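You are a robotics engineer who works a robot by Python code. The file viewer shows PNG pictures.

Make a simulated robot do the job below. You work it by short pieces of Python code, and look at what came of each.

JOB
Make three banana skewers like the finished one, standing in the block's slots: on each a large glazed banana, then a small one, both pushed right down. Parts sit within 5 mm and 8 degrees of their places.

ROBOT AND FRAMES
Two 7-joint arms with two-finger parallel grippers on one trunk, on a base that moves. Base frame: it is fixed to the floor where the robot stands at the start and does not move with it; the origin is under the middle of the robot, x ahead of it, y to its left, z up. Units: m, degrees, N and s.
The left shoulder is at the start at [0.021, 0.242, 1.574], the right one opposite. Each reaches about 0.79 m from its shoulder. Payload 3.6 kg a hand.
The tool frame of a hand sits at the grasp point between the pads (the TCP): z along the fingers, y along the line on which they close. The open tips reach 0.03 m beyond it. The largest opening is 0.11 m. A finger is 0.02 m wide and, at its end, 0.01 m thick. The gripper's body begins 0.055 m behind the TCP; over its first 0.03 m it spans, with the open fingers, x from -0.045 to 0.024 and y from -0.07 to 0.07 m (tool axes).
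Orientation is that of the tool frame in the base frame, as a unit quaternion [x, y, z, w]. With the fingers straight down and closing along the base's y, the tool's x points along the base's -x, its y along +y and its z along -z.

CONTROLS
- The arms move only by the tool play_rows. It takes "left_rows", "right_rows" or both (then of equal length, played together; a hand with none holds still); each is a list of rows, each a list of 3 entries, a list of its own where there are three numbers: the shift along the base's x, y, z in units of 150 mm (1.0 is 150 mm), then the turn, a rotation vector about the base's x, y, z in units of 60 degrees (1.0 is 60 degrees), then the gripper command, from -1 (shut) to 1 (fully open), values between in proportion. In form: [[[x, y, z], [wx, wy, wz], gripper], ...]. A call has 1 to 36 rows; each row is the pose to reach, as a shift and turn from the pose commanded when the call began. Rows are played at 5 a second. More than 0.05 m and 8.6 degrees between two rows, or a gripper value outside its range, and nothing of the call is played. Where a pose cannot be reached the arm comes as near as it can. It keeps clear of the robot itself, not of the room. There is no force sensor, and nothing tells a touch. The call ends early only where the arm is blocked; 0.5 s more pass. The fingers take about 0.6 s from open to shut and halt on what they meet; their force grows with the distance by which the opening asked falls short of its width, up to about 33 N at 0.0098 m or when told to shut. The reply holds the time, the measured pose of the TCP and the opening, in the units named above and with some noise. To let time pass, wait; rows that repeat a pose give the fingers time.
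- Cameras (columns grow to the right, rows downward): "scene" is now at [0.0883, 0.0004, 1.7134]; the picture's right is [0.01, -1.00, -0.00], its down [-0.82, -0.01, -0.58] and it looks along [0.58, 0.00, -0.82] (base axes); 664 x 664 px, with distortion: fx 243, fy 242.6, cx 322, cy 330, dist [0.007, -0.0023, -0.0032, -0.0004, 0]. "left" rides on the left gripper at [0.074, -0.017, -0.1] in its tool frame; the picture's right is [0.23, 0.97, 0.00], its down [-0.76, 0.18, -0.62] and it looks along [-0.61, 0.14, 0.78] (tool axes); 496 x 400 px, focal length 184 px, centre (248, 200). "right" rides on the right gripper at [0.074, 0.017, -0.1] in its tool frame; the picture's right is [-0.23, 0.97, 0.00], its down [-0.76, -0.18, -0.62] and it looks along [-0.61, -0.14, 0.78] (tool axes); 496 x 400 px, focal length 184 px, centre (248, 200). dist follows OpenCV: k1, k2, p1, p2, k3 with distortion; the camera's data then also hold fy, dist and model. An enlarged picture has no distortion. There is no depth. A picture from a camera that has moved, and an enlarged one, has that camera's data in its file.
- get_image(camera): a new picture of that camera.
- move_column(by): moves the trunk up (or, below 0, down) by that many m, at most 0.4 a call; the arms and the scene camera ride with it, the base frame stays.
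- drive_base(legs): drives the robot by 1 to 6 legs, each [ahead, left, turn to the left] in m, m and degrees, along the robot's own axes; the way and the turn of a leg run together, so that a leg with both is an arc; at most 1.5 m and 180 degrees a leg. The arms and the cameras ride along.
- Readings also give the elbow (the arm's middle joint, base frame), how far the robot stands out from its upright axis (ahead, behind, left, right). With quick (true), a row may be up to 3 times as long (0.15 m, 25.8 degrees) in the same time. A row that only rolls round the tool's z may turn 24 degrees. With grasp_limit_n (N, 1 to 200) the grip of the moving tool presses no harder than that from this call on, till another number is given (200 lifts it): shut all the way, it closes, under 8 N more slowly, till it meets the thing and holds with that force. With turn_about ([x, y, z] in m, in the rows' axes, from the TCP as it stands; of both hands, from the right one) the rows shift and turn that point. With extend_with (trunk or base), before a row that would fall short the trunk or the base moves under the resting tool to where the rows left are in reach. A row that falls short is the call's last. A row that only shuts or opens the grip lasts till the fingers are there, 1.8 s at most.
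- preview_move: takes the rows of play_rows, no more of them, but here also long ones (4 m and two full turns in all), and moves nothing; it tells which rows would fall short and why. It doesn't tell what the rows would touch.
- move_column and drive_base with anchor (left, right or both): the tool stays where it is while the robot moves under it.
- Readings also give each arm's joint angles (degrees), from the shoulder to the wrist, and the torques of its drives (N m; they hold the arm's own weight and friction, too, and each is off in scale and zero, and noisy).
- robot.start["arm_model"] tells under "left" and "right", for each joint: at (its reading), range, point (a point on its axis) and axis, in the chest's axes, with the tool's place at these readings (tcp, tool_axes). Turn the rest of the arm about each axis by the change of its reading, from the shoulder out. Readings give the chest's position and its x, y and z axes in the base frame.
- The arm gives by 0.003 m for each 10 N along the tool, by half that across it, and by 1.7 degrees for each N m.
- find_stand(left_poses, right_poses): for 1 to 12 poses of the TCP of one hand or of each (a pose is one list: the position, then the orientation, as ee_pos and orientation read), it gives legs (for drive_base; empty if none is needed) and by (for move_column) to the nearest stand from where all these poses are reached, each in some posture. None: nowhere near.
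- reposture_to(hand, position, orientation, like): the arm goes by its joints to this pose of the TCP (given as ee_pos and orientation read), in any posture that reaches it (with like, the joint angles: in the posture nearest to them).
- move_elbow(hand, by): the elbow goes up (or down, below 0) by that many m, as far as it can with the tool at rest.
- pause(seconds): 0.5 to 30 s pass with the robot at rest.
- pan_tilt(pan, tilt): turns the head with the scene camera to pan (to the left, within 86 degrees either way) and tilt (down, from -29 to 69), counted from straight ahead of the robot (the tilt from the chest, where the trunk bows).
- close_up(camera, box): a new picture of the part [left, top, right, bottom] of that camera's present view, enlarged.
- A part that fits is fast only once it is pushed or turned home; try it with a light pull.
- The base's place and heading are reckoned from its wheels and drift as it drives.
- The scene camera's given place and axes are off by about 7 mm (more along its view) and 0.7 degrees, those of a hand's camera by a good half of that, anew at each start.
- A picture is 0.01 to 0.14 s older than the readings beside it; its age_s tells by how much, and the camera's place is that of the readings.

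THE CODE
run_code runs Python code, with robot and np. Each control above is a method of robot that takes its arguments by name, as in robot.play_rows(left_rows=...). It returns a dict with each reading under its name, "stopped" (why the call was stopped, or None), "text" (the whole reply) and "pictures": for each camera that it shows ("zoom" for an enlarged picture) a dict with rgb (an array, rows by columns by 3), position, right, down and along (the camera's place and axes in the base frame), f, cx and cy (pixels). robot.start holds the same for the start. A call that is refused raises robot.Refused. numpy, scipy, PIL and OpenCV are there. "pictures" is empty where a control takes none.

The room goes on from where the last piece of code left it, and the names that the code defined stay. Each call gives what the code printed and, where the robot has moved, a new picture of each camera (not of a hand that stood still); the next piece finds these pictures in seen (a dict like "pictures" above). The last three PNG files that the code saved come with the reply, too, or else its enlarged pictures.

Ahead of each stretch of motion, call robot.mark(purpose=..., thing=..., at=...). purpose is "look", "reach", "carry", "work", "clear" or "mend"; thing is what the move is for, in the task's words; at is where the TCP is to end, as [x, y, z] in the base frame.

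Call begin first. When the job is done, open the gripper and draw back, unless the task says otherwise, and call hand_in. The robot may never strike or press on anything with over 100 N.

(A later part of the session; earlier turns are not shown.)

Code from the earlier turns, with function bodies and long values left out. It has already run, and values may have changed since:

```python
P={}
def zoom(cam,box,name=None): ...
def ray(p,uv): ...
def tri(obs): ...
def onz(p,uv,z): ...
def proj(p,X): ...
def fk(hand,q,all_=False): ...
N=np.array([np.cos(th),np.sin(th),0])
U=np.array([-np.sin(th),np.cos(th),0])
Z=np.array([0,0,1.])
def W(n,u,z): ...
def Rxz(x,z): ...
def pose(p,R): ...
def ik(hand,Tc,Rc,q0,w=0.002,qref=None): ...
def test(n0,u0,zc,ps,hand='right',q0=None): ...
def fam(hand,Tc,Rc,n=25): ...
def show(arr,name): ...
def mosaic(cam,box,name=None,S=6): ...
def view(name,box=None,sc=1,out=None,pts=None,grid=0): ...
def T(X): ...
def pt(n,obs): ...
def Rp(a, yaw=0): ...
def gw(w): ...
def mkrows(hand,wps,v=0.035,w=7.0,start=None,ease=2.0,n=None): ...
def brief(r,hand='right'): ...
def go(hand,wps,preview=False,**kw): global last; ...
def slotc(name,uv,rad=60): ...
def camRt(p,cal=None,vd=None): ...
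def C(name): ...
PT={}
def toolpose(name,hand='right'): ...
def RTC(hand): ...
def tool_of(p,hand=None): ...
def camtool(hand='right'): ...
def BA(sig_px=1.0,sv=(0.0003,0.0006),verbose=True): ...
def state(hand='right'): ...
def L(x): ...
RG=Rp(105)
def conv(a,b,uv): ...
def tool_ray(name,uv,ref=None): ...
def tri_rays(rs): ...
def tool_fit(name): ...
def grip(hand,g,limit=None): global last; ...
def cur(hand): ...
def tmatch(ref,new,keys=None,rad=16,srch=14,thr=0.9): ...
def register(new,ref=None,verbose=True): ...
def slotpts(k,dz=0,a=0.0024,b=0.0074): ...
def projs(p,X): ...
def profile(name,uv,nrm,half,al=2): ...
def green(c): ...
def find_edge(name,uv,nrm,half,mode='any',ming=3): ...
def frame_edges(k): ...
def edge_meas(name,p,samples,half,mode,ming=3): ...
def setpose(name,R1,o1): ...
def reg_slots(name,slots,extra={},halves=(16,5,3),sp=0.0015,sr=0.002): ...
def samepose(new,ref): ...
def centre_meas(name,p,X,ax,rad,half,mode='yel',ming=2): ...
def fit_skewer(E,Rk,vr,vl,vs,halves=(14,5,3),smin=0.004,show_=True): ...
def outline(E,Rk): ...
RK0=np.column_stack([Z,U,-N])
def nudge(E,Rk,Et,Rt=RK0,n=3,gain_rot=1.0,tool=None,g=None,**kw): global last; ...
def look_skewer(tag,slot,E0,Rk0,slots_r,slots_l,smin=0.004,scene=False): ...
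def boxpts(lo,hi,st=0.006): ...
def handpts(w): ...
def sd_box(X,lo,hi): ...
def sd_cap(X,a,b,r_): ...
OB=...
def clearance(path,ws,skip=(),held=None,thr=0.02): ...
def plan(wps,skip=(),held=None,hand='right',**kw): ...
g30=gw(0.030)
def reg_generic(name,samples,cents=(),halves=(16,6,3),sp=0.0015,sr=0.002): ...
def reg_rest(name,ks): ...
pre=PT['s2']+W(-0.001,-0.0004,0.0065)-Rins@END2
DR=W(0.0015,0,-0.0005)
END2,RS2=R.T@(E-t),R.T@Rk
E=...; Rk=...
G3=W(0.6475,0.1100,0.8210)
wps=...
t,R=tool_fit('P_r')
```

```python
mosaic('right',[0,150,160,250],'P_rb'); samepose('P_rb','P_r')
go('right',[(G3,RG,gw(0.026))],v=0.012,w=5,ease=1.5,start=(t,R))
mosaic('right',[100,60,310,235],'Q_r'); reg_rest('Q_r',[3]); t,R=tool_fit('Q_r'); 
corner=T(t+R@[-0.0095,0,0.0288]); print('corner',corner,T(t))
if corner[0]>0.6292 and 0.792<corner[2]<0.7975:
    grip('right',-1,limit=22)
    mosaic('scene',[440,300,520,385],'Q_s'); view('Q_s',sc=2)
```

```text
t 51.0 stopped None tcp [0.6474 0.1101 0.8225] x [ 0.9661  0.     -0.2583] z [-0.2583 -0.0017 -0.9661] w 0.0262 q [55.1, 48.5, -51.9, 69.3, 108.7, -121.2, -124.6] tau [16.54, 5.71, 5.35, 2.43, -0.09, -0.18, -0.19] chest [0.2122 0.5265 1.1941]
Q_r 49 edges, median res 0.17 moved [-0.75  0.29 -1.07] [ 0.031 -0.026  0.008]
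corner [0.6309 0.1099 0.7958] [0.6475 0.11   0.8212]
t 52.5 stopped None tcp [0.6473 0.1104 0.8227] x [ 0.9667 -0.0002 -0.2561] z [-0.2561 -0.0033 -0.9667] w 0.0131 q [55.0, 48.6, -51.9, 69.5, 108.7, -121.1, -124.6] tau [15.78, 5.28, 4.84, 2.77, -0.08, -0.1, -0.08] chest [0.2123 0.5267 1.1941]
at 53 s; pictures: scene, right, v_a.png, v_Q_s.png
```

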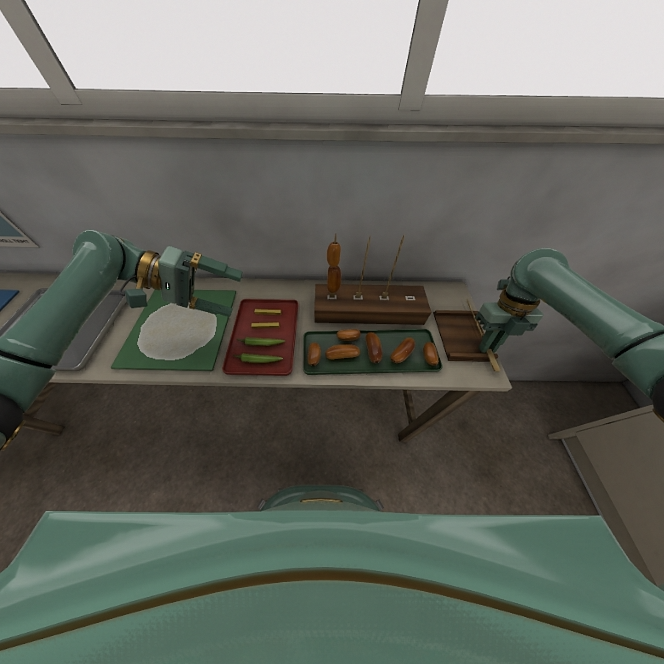

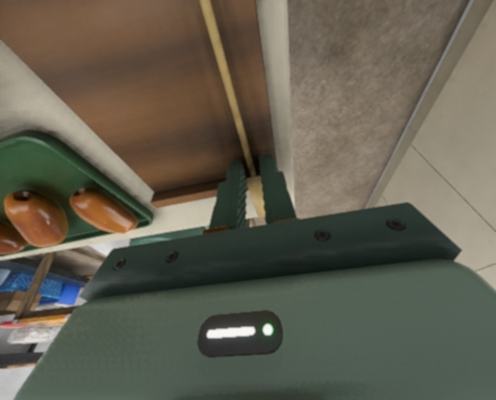

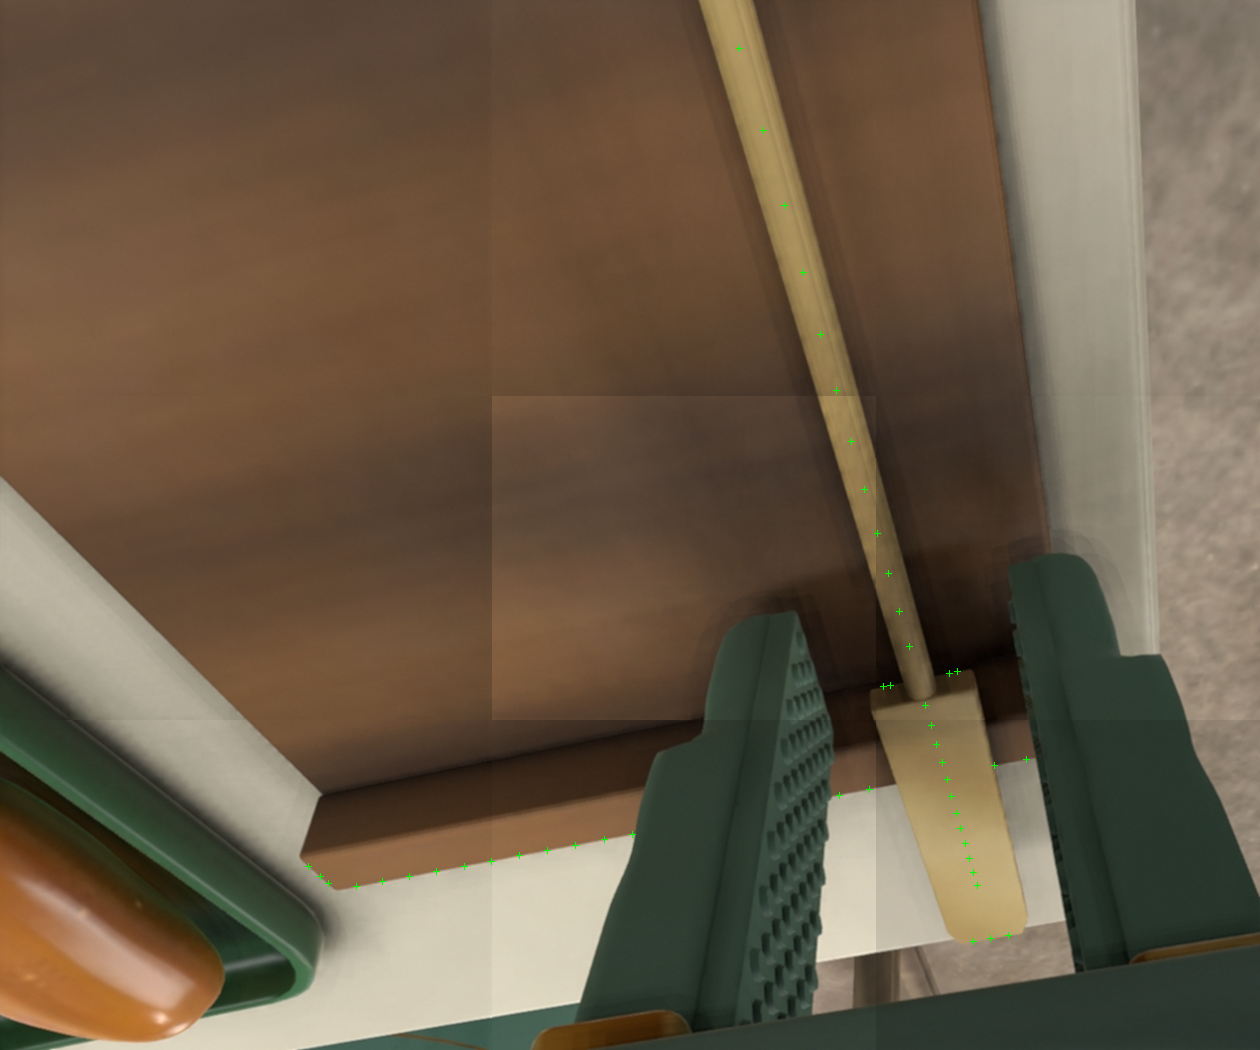

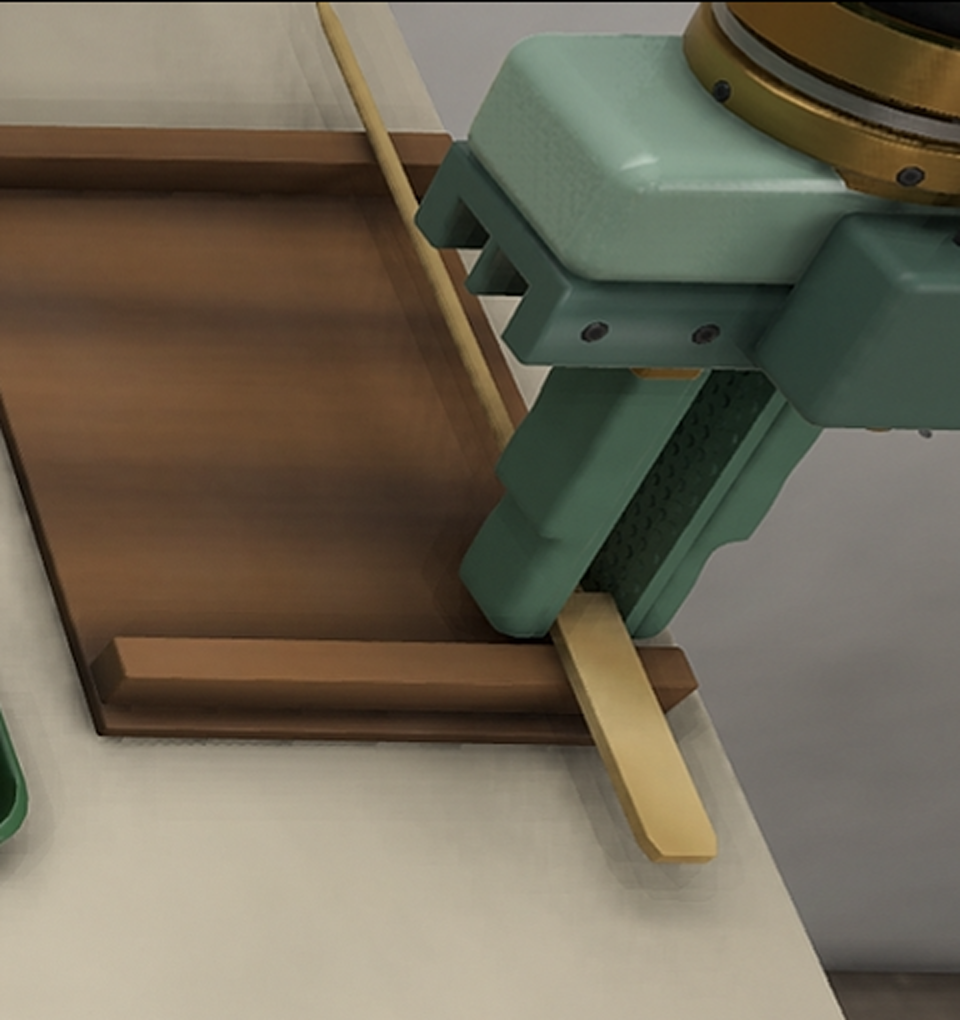

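```python
END3=R.T@(W(0.5793,0.1495,0.7993)-U*0.04-t); END3[1]=0.0002; RS3=R.T@np.column_stack([N,U,Z]); print(END3)
Rins=RK0@RS3.T
pre=PT['s3']+W(-0.0025,-0.0005,0.005)-Rins@END3
wps=[(W(0.650,0.114,0.87),Rp(102),-1),(W(0.675,0.18,0.935),Rp(62),-1),(W(0.735,0.272,0.938),Rp(23),-1),(pre+Z*0.012,Rins,-1),(pre,Rins,-1)]
held=np.array([END3+RS3[:,0]*s_ for s_ in np.linspace(0,0.235,40)])
plan(wps,held=held,v=0.03,w=6.5,start=(t,R),ease=2.5)
robot.mark(purpose="carry",thing="third skewer",at=L(pre-Z*0.045))
go('right',wps,v=0.03,w=6.5,start=(t,R),ease=2.5)
def look_skewer(tag,slot,E0,Rk0,slots_r,slots_l,smin=0.004,scene=False):
    mosaic('right',[120,40,400,245],tag+'_r'); mosaic('left',[100,105,290,200],tag+'_l')
    register(tag+'_l',verbose=False); reg_slots(tag+'_l',slots_l,halves=(2.5,2),sp=0.0002,sr=0.0003)
    if scene: mosaic('scene',[305,200,460,330],tag+'_s'); register(tag+'_s',verbose=False)
    R1,o1=camRt(P[tag+'_r']); setpose(tag+'_r',R1,o1+DR); reg_slots(tag+'_r',slots_r)
    t,R=tool_fit(tag+'_r'); print('tool',T(t))
    E,Rk=fit_skewer(t+R@E0,R@Rk0,tag+'_r',tag+'_l',tag+'_s' if scene else None,smin=smin,halves=(8,4,3))
    print('offset mm',T(E-PT[slot])*1e3,'in hand',R.T@(E-t))
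    c=proj(C(tag+'_l'),PT[slot]); view(tag+'_l',box=[c[0]-110,c[1]-40,c[0]+30,c[1]+40],sc=7,pts=np.r_[projs(C(tag+'_l'),outline(E,Rk)),projs(C(tag+'_l'),slotpts(slot,a=.0073,b=.0123))],out='v_a')
    c=proj(C(tag+'_r'),PT[slot]); view(tag+'_r',box=[c[0]-100,c[1]-110,c[0]+60,c[1]+50],sc=5,pts=np.r_[projs(C(tag+'_r'),outline(E,Rk)),projs(C(tag+'_r'),slotpts(slot,a=.0023,b=.0073))],out='v_b')
    return t,R,E,Rk
t,R,E,Rk=look_skewer('R','s3',END3,RS3,['s1','s2','s3'],['s1','s2','s3'],scene=True)
```

```text
[-0.0603  0.0002  0.0388]
clearance: {'fing-table': (0.0164, 0), 'fing-rest': (0.0114, 0), 'fing-rail': (0.0049, 0), 'held-block': (0.005, 17), 'held-rail': (0.0081, 0)}
18 rows: every row is in reach
t 56.5 stopped None tcp [0.7547 0.2899 0.9098] x [ 0.256  -0.0014  0.9667] z [ 0.9667  0.0025 -0.256 ] w 0.0131 q [28.2, 38.4, -41.5, 105.8, -8.7, -54.2, -96.6] tau [12.62, 3.63, 4.86, 6.42, -0.63, 0.17, -0.07] chest [0.2124 0.5267 1.1936]
R_l 115 edges, median res 0.2 moved [ 0.04  0.12 -0.15] [-0.008  0.002 -0.007]
R_r 76 edges, median res 0.27 moved [-0.35  0.62  1.02] [0.026 0.072 0.151]
tool [0.7572 0.2898 0.9079]
   R_l shaft 34 med -0.34 mad 0.11
   R_l handle 21 med 0.01 mad 0.09
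   R_l tip 1 med -0.15 mad 0.0
   R_r shaft 20 med -0.04 mad 0.31
   R_r handle 20 med 0.04 mad 0.17
   R_r end 4 med -0.18 mad 0.1
   R_s shaft 36 med 1.5 mad 0.33
   R_s tip 1 med -1.73 mad 0.0
end [0.7792 0.2898 0.8392] tilt n,u deg [-0.21 -0.27] yaw 0.12
offset mm [-0.0605 -1.4438  4.6226] in hand [-0.0607  0.0001  0.0389]
at 57 s; pictures: scene, right, v_a.png, v_b.png
```

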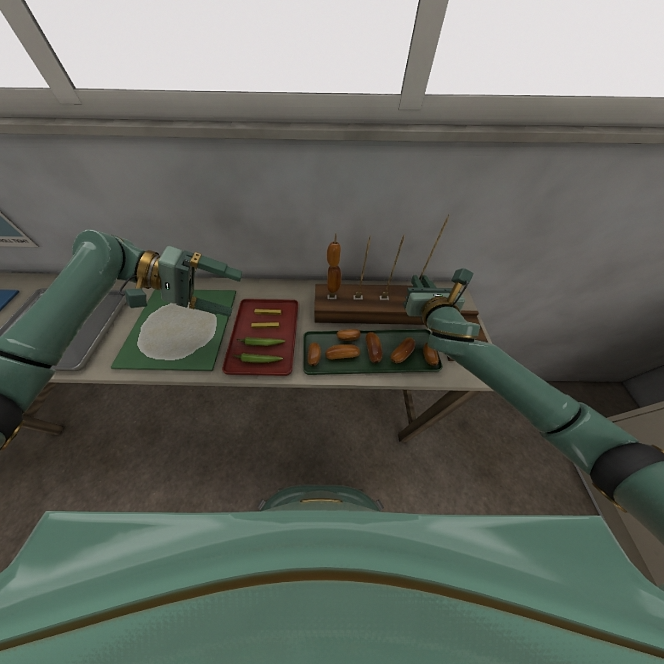

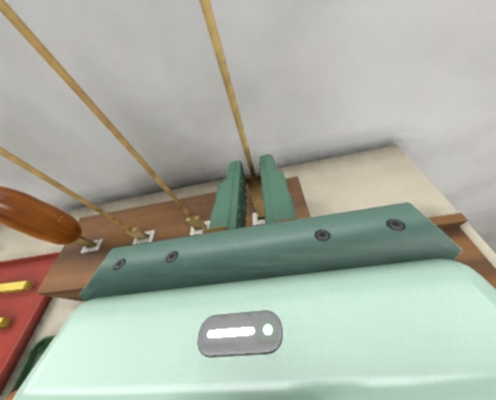

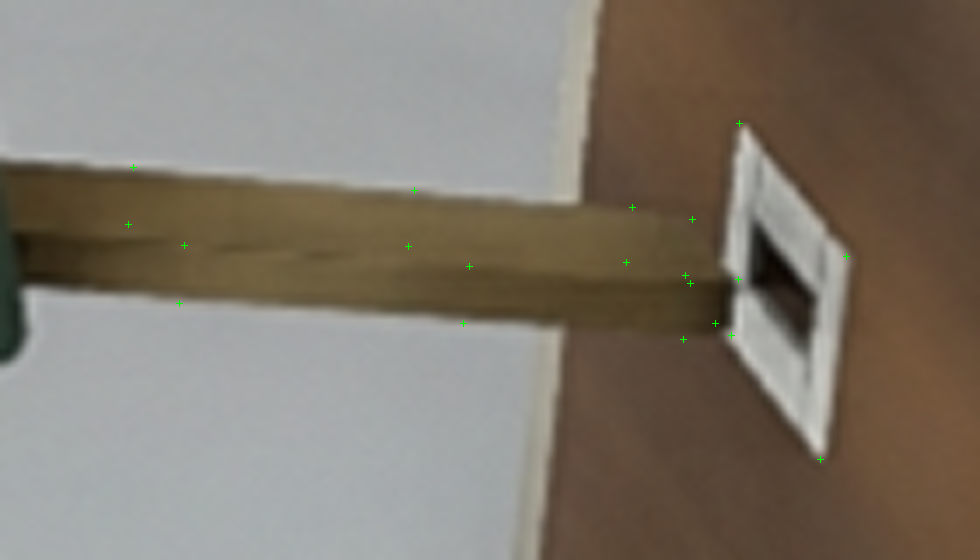

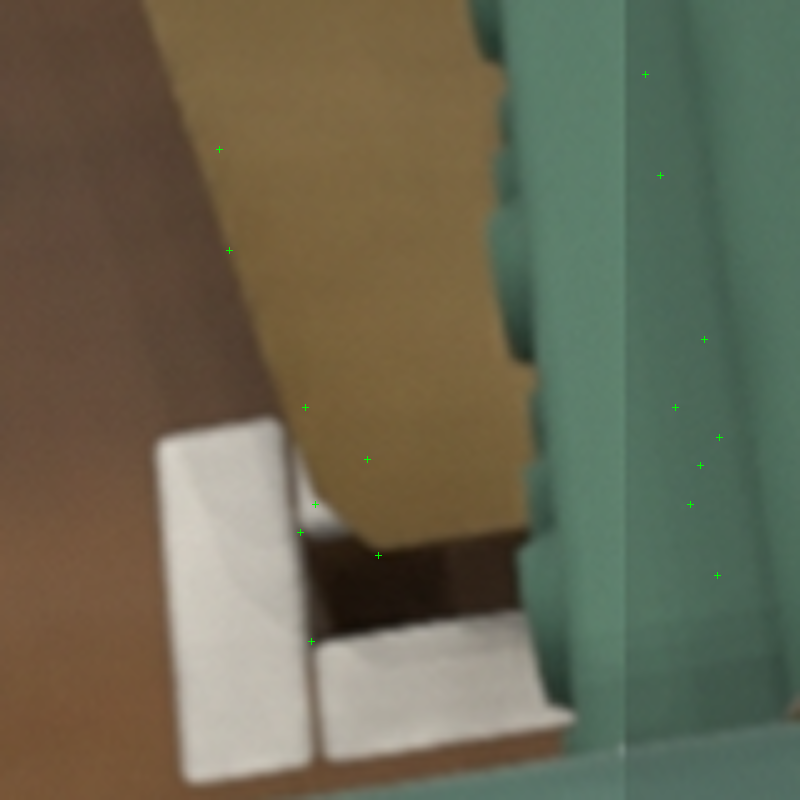

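```python
END3,RS3=R.T@(E-t),R.T@Rk
nudge(E,Rk,PT['s3']+Z*0.0017,tool=t,n=2,gain_rot=0.0)
t,R,E,Rk=look_skewer('S','s3',END3,RS3,['s1','s2','s3'],['s1','s2','s3'])
d=T(E-PT['s3'])
if abs(d[0])<0.00045 and abs(d[1])<0.0009:
    robot.mark(purpose="work",thing="third skewer into its slot",at=L(pre-Z*0.045))
    nudge(E,Rk,PT['s3']+W(0.0001,0,-0.007),tool=t,n=4,gain_rot=0.0)
    t,R,E,Rk=look_skewer('T','s3',END3,RS3,['s1','s2','s3'],['s1','s2','s3'],smin=0.012)
```

```text
t 57.4 stopped None tcp [0.7541 0.29   0.907 ] x [ 0.256  -0.0014  0.9667] z [ 0.9667  0.0025 -0.256 ] w 0.0131 q [28.1, 38.1, -41.6, 105.3, -9.3, -53.9, -96.4] tau [12.85, 3.25, 4.54, 6.24, -0.73, 0.06, -0.08] chest [0.2123 0.5266 1.1936]
S_l 112 edges, median res 0.15 moved [ 0.04  0.1  -0.28] [-0.006  0.009 -0.001]
S_r 77 edges, median res 0.26 moved [0.81 0.29 0.14] [0.037 0.28  0.098]
tool [0.7568 0.2909 0.9049]
   S_l shaft 34 med 0.01 mad 0.04
   S_l handle 21 med 0.03 mad 0.07
   S_l tip 1 med -0.72 mad 0.0
   S_r shaft 20 med 0.06 mad 0.16
   S_r handle 20 med 0.07 mad 0.4
   S_r end 4 med -0.08 mad 0.28
end [0.7791 0.2908 0.8359] tilt n,u deg [-0.18 -0.17] yaw 0.06
offset mm [-0.1776 -0.437   1.3726] in hand [-0.061   0.0001  0.0392]
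t 58.6 stopped None tcp [0.7545 0.2922 0.8989] x [ 0.256  -0.0014  0.9667] z [ 0.9667  0.0025 -0.256 ] w 0.0131 q [27.7, 37.5, -41.9, 104.0, -11.1, -52.8, -95.7] tau [12.7, 3.38, 4.46, 6.69, -0.53, 0.13, -0.08] chest [0.2123 0.5266 1.1936]
T_l 111 edges, median res 0.15 moved [ 0.05  0.09 -0.3 ] [-0.006  0.012  0.001]
T_r 86 edges, median res 0.28 moved [0.25 0.18 1.15] [0.056 0.169 0.038]
tool [0.7572 0.2918 0.8967]
   T_r shaft 20 med 0.11 mad 0.19
   T_r handle 16 med 0.16 mad 0.23
   T_l shaft 34 med 0.01 mad 0.07
   T_l handle 17 med -0.0 mad 0.11
   T_l tip 1 med 0.0 mad 0.0
end [0.7793 0.2916 0.8281] tilt n,u deg [-0.16 -0.15] yaw 0.06
offset mm [ 0.0473  0.3676 -6.4817] in hand [-0.0606  0.0001  0.0391]
at 59 s; pictures: scene, right, v_a.png, v_b.png
```

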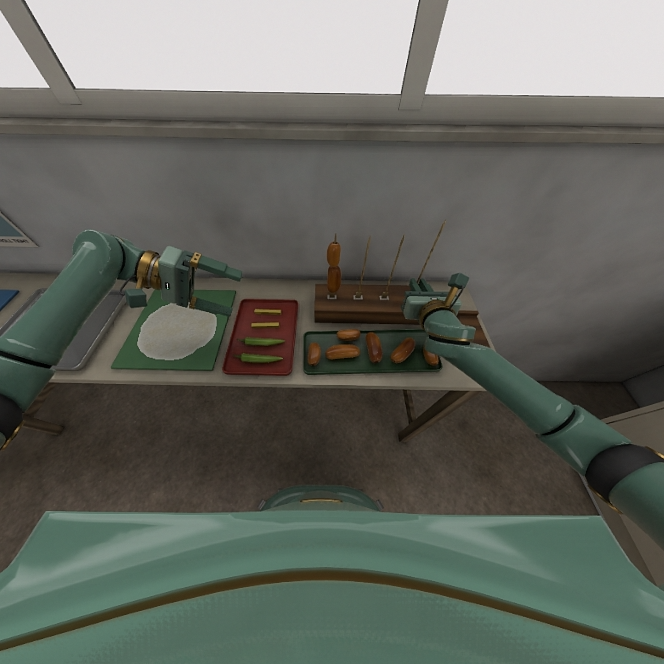

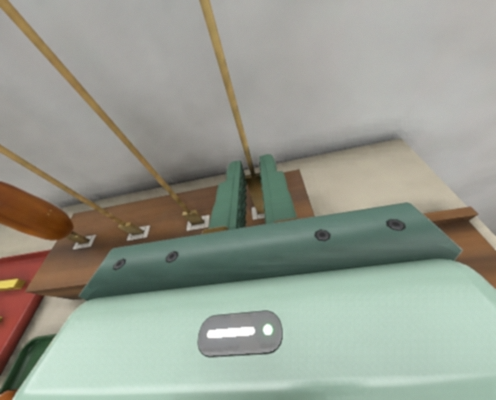

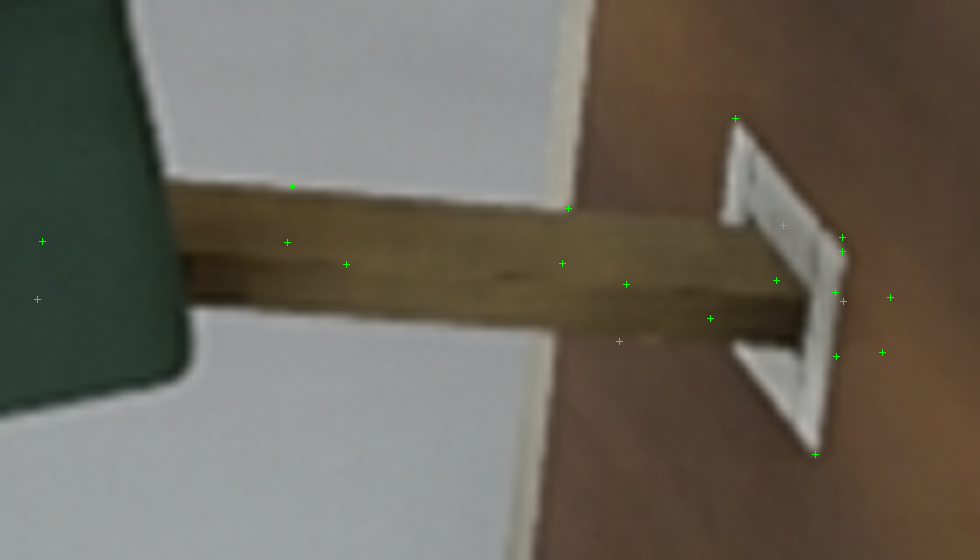

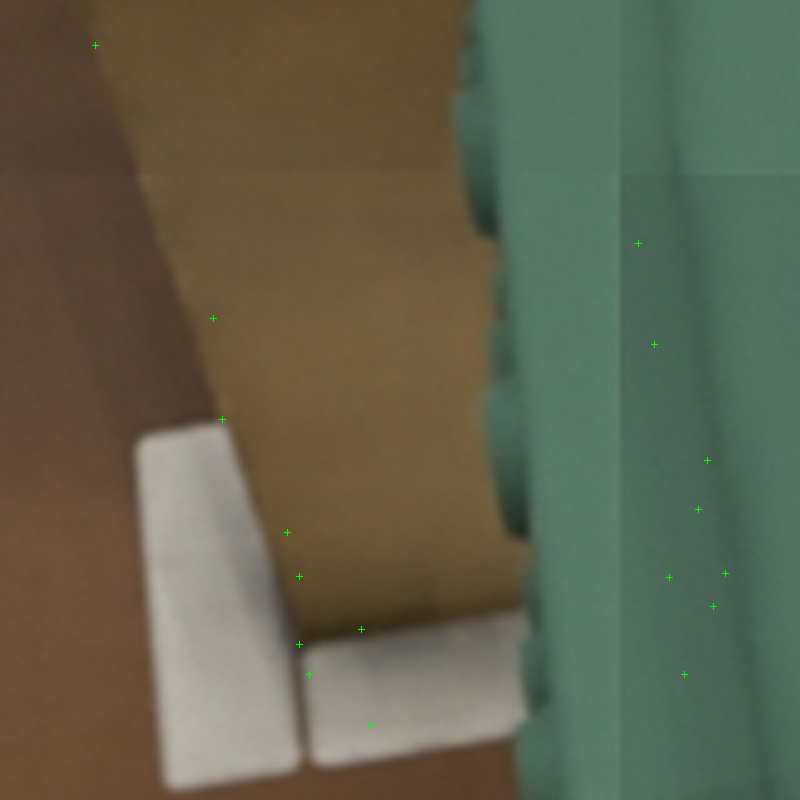

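```python
nudge(E,Rk,PT['s3']-Z*0.0412,tool=t,n=7,gain_rot=0.0)
t,R,E,Rk=look_skewer('U','s3',END3,RS3,['s1','s2','s3'],['s1','s2'],smin=0.044,scene=True)
tU,RU=t,R
view('C_s',box=[60,610,560,870],sc=2.8,grid=20,out='v_a'); view('C_s',box=[400,610,900,870],sc=2.8,grid=20,out='v_b'); view('C_s',box=[150,30,330,450],sc=2.8,out='v_c')
```

```text
t 60.3 stopped None tcp [0.7547 0.2923 0.8648] x [ 0.2489 -0.0007  0.9685] z [ 0.9685 -0.0035 -0.2489] w 0.0131 q [25.7, 35.0, -42.2, 98.2, -19.8, -47.9, -91.9] tau [9.19, 2.74, 2.94, 4.93, -0.11, 0.32, -0.08] chest [0.2118 0.5267 1.1937]
U_l 73 edges, median res 0.17 moved [ 0.07  0.09 -0.15] [-0.007  0.008 -0.   ]
U_r 60 edges, median res 0.27 moved [ 0.49  1.07 -0.68] [ 0.016  0.046 -0.001]
tool [0.7573 0.2923 0.8626]
   U_l tip 1 med -0.0 mad 0.0
end [0.7827 0.2913 0.5956] tilt n,u deg [-0.82  0.74] yaw 0.04
offset mm [   3.4232    0.0814 -238.9183] in hand [-0.2523  0.0007  0.0909]
at 60 s; pictures: scene, right, v_a.png, v_b.png, v_c.png
```

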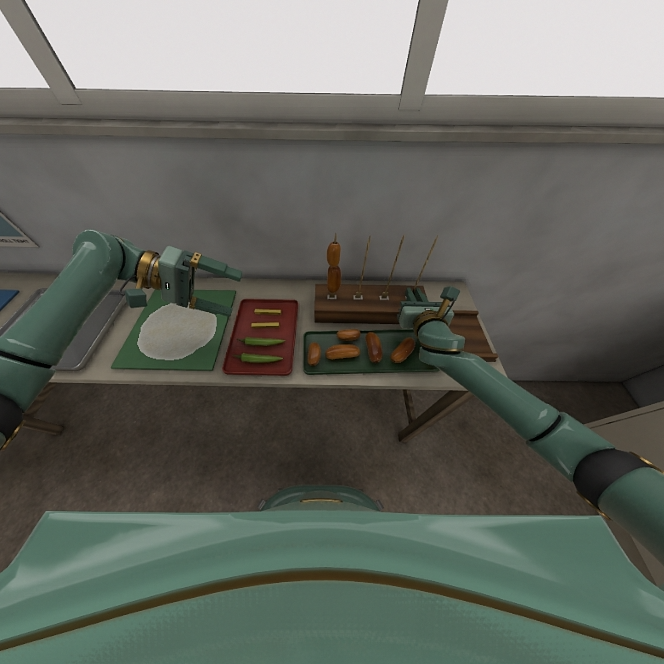

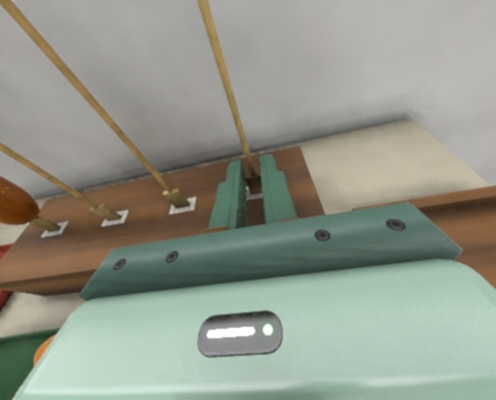

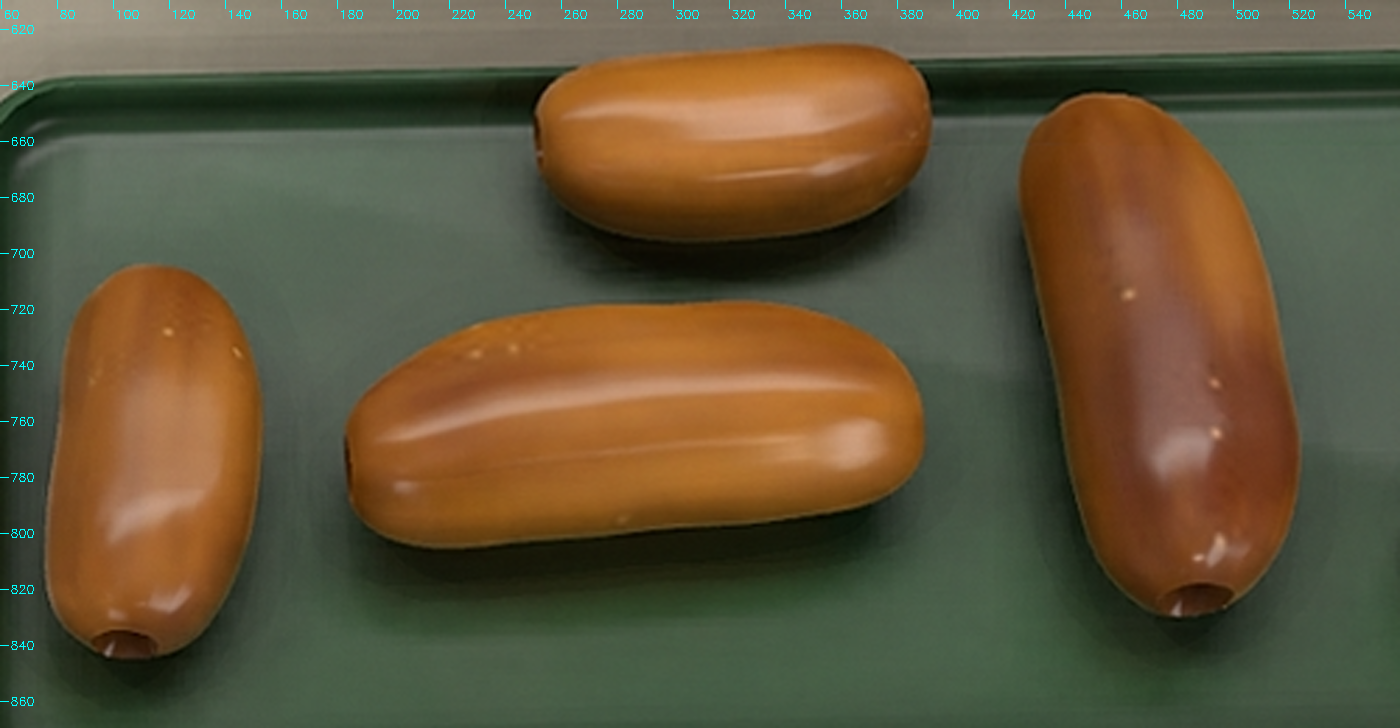

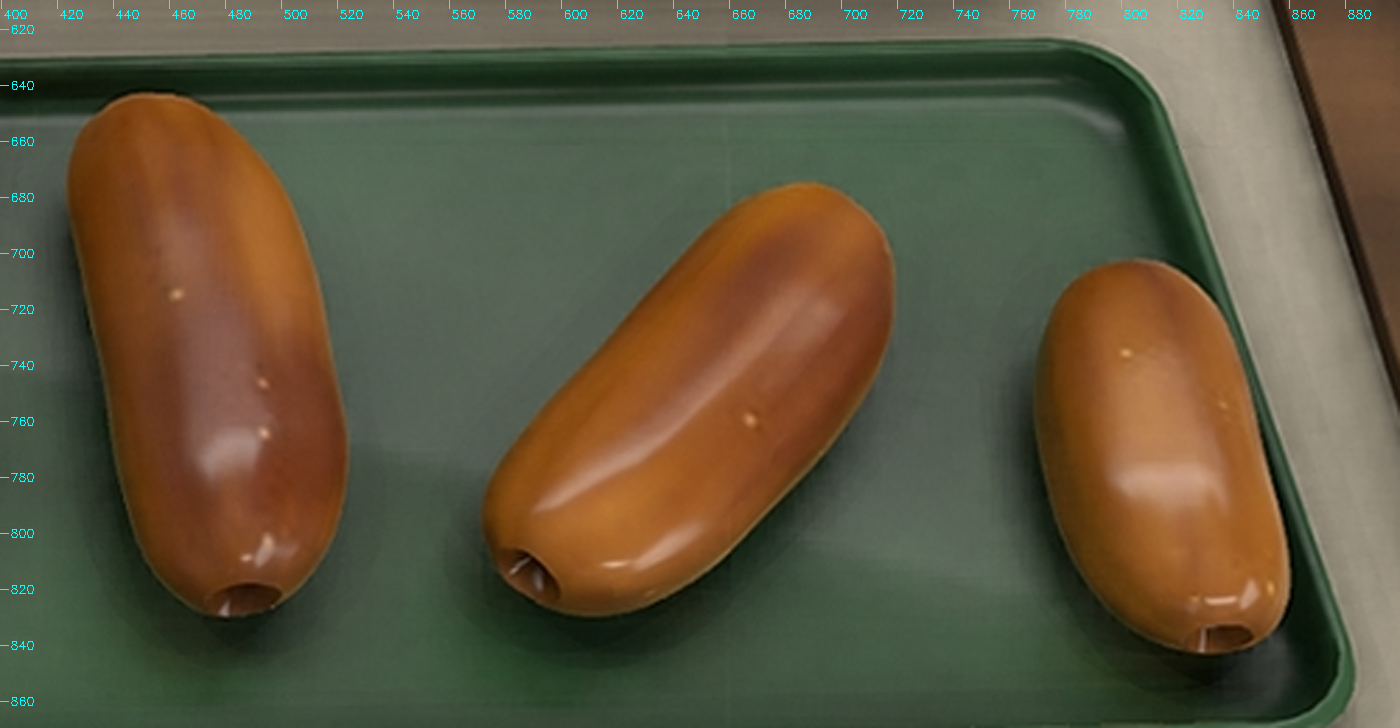

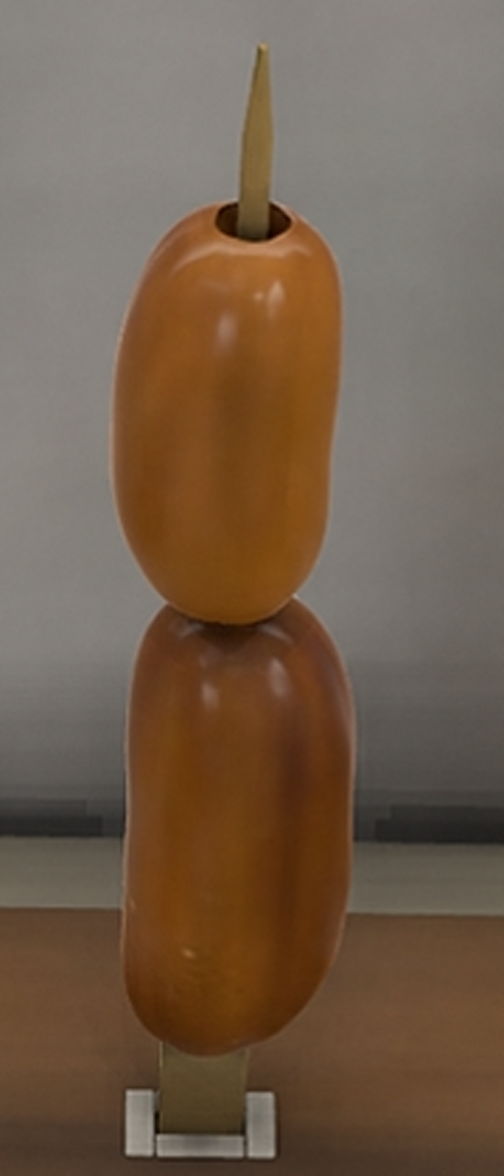

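```python
view('P_rb',box=[0,60,900,520],sc=1.5,grid=50,out='v_a'); view('C_r',box=[0,330,1300,1060],sc=1,grid=50,out='v_b'); view('B_r',box=[250,120,1020,550],sc=1.8,grid=50,out='v_c')
```

```text
at 60 s; pictures: v_a.png, v_b.png, v_c.png
```

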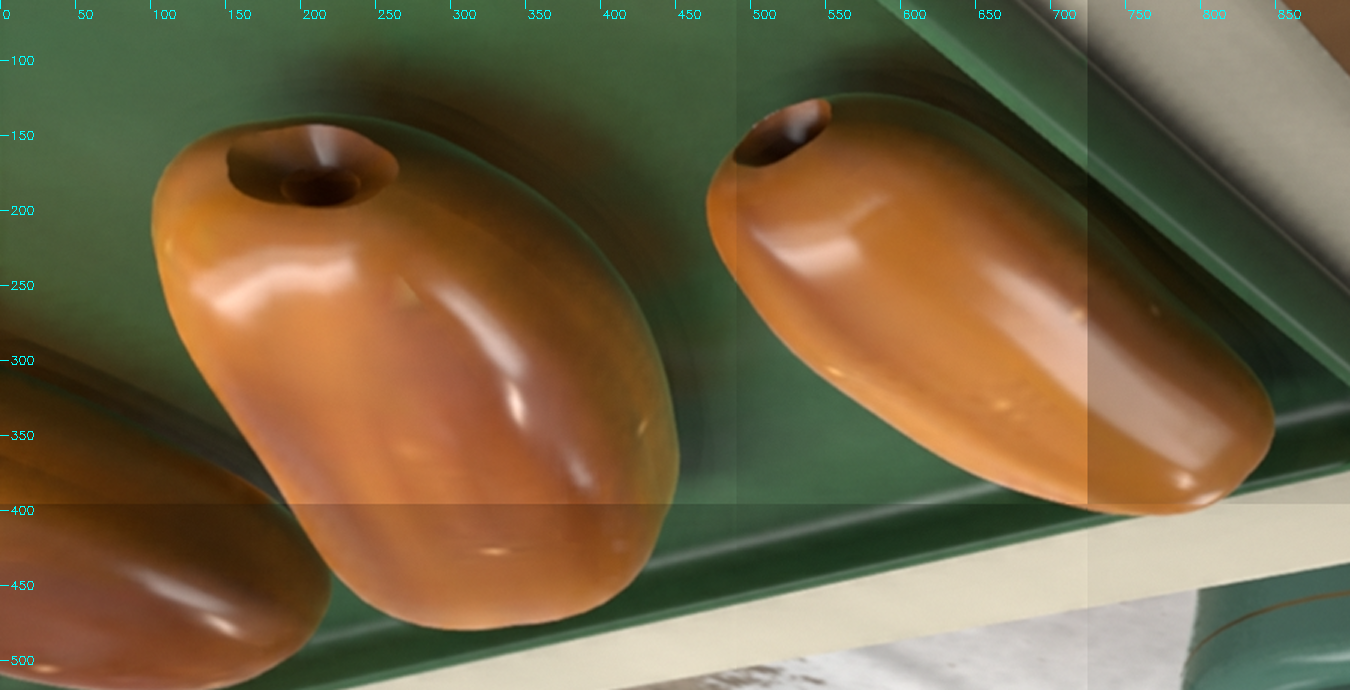

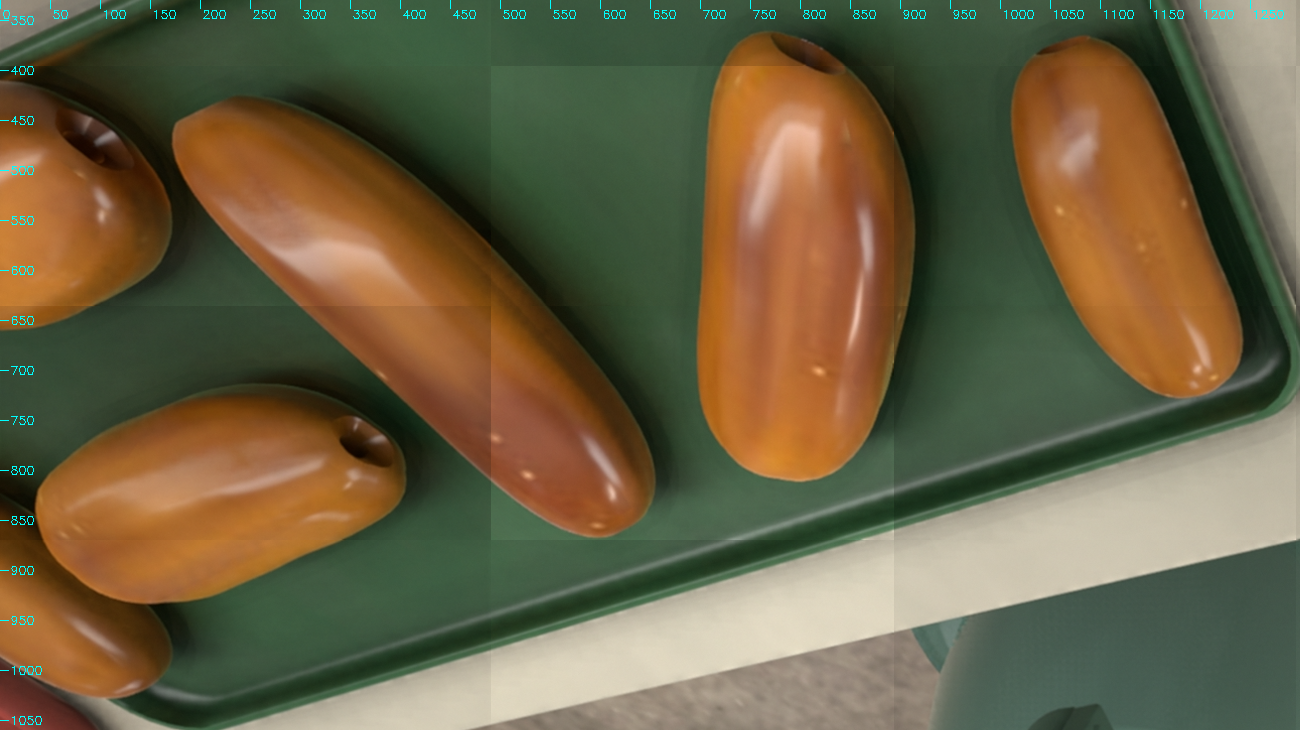

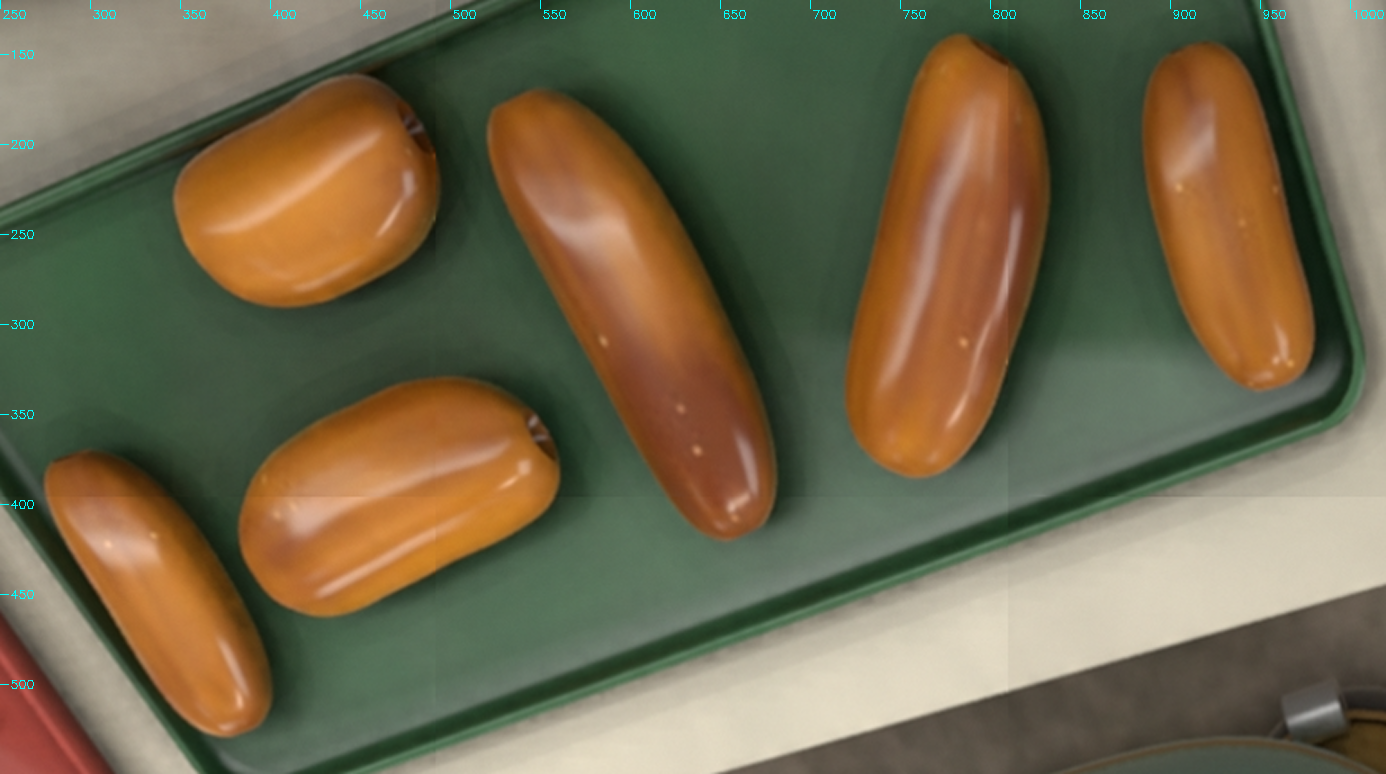

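```python
def vb(x,y,box,sc): return ((x+.5)/sc-.5+box[0],(y+.5)/sc-.5+box[1])
H={
'S1a':[('C_s',(104.3,839.6)),('A_l',(969,260)),('A_r',(1302,84)),('C_l',(888,315))],
'S1b':[('B_r',vb(68,459,(250,120),1.8))],
'L1a':[('C_s',(184.3,774.6)),('C_l',(775,408)),('A_l',(870,325)),('B_l',(735,366))],
'L1b':[('B_r',vb(541,436,(250,120),1.8)),('C_r',(366,772))],
'S2a':[('C_s',(251.4,657.9)),('C_l',(666,578)),('A_l',(800,473)),('B_l',(598,468))],
'S2b':[('B_r',vb(415,128,(250,120),1.8)),('C_r',(96,469))],
'L2a':[('C_s',(486.1,823.6)),('A_l',(418,164)),('A_r',(848,215))],
'L2b':[('B_r',vb(510,100,(250,120),1.8)),('C_r',(201,439))],
'L3a':[('C_s',(588.6,814.6)),('C_l',(543,250)),('A_l',(261,143)),('B_l',(466,234)),('A_r',(735,253))],
'L3b':[('P_rb',vb(312,166,(0,60),1.5)),('C_r',(806,384)),('B_r',vb(988,52,(250,120),1.8))],
'S3a':[('C_s',(835,837.5)),('A_r',(473,289)),('C_l',(448,193))],
'S3b':[('P_rb',vb(782,132,(0,60),1.5)),('C_r',(1062,376)),('B_r',vb(1188,48,(250,120),1.8))]}
HP={}
for k,ob in H.items():
    if len(ob)>1:
        X,e=tri([(C(v),uv) for v,uv in ob]); print(k,T(X),np.array(e)*1e3,'| on z .798',T(onz(C(ob[0][0]),ob[0][1],0.798)))
    else: X=onz(C(ob[0][0]),ob[0][1],0.797); print(k,T(X))
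    HP[k]=X
for k in ['S1','L1','S2','L2','L3','S3']:
    d=T(HP[k+'b']-HP[k+'a']); print(k,round(np.linalg.norm(d),4),'yaw',round(np.degrees(np.arctan2(d[1],d[0])),1),'pitch',round(np.degrees(np.arcsin(d[2]/np.linalg.norm(d))),1))
```

```text
S1a [0.5886 0.5549 0.7965] [0.3 0.1 0.3 0.4] | on z .798 [0.5878 0.5551 0.798 ]
S1b [0.6499 0.5544 0.797 ]
L1a [0.618  0.5227 0.7975] [0.8 0.3 1.2 0.3] | on z .798 [0.6186 0.5228 0.798 ]
L1b [0.6278 0.4369 0.7997] [0.1 0.1] | on z .798 [0.6274 0.4376 0.798 ]
S2a [0.6773 0.494  0.7978] [0.8 0.3 0.3 0.6] | on z .798 [0.6781 0.4936 0.798 ]
S2b [0.6846 0.4312 0.7978] [0.1 0.1] | on z .798 [0.6845 0.4311 0.798 ]
L2a [0.5978 0.3987 0.7987] [0.3 0.1 0.4] | on z .798 [0.5983 0.3988 0.798 ]
L2b [0.684  0.4069 0.7994] [0.2 0.2] | on z .798 [0.6838 0.4074 0.798 ]
L3a [0.6028 0.356  0.7982] [0.4 0.2 0.4 0.5 0.6] | on z .798 [0.6033 0.356  0.798 ]
L3b [0.6667 0.2992 0.798 ] [0.3 0.1 0.2] | on z .798 [0.6665 0.2989 0.798 ]
S3a [0.5951 0.2566 0.7986] [0.5 0.9 1.3] | on z .798 [0.5949 0.2567 0.798 ]
S3b [0.6574 0.2556 0.7964] [0.1 0.2 0.1] | on z .798 [0.6585 0.2535 0.798 ]
S1 0.0613 yaw -0.5 pitch 0.5
L1 0.0864 yaw -83.5 pitch 1.5
S2 0.0632 yaw -83.4 pitch 0.0
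L2 0.0866 yaw 5.4 pitch 0.5
L3 0.0855 yaw -41.7 pitch -0.2
S3 0.0623 yaw -0.9 pitch -2.0
at 60 s; pictures: none, as the robot has not moved
```

```python
view('P_rb',box=[500,0,960,560],sc=1.8,grid=50,out='v_a'); view('C_s',box=[760,610,910,900],sc=3.5,grid=20,out='v_b'); view('C_l',box=[740,200,1040,740],sc=2,grid=50,out='v_c')
```

```text
at 60 s; pictures: v_a.png, v_b.png, v_c.png
```

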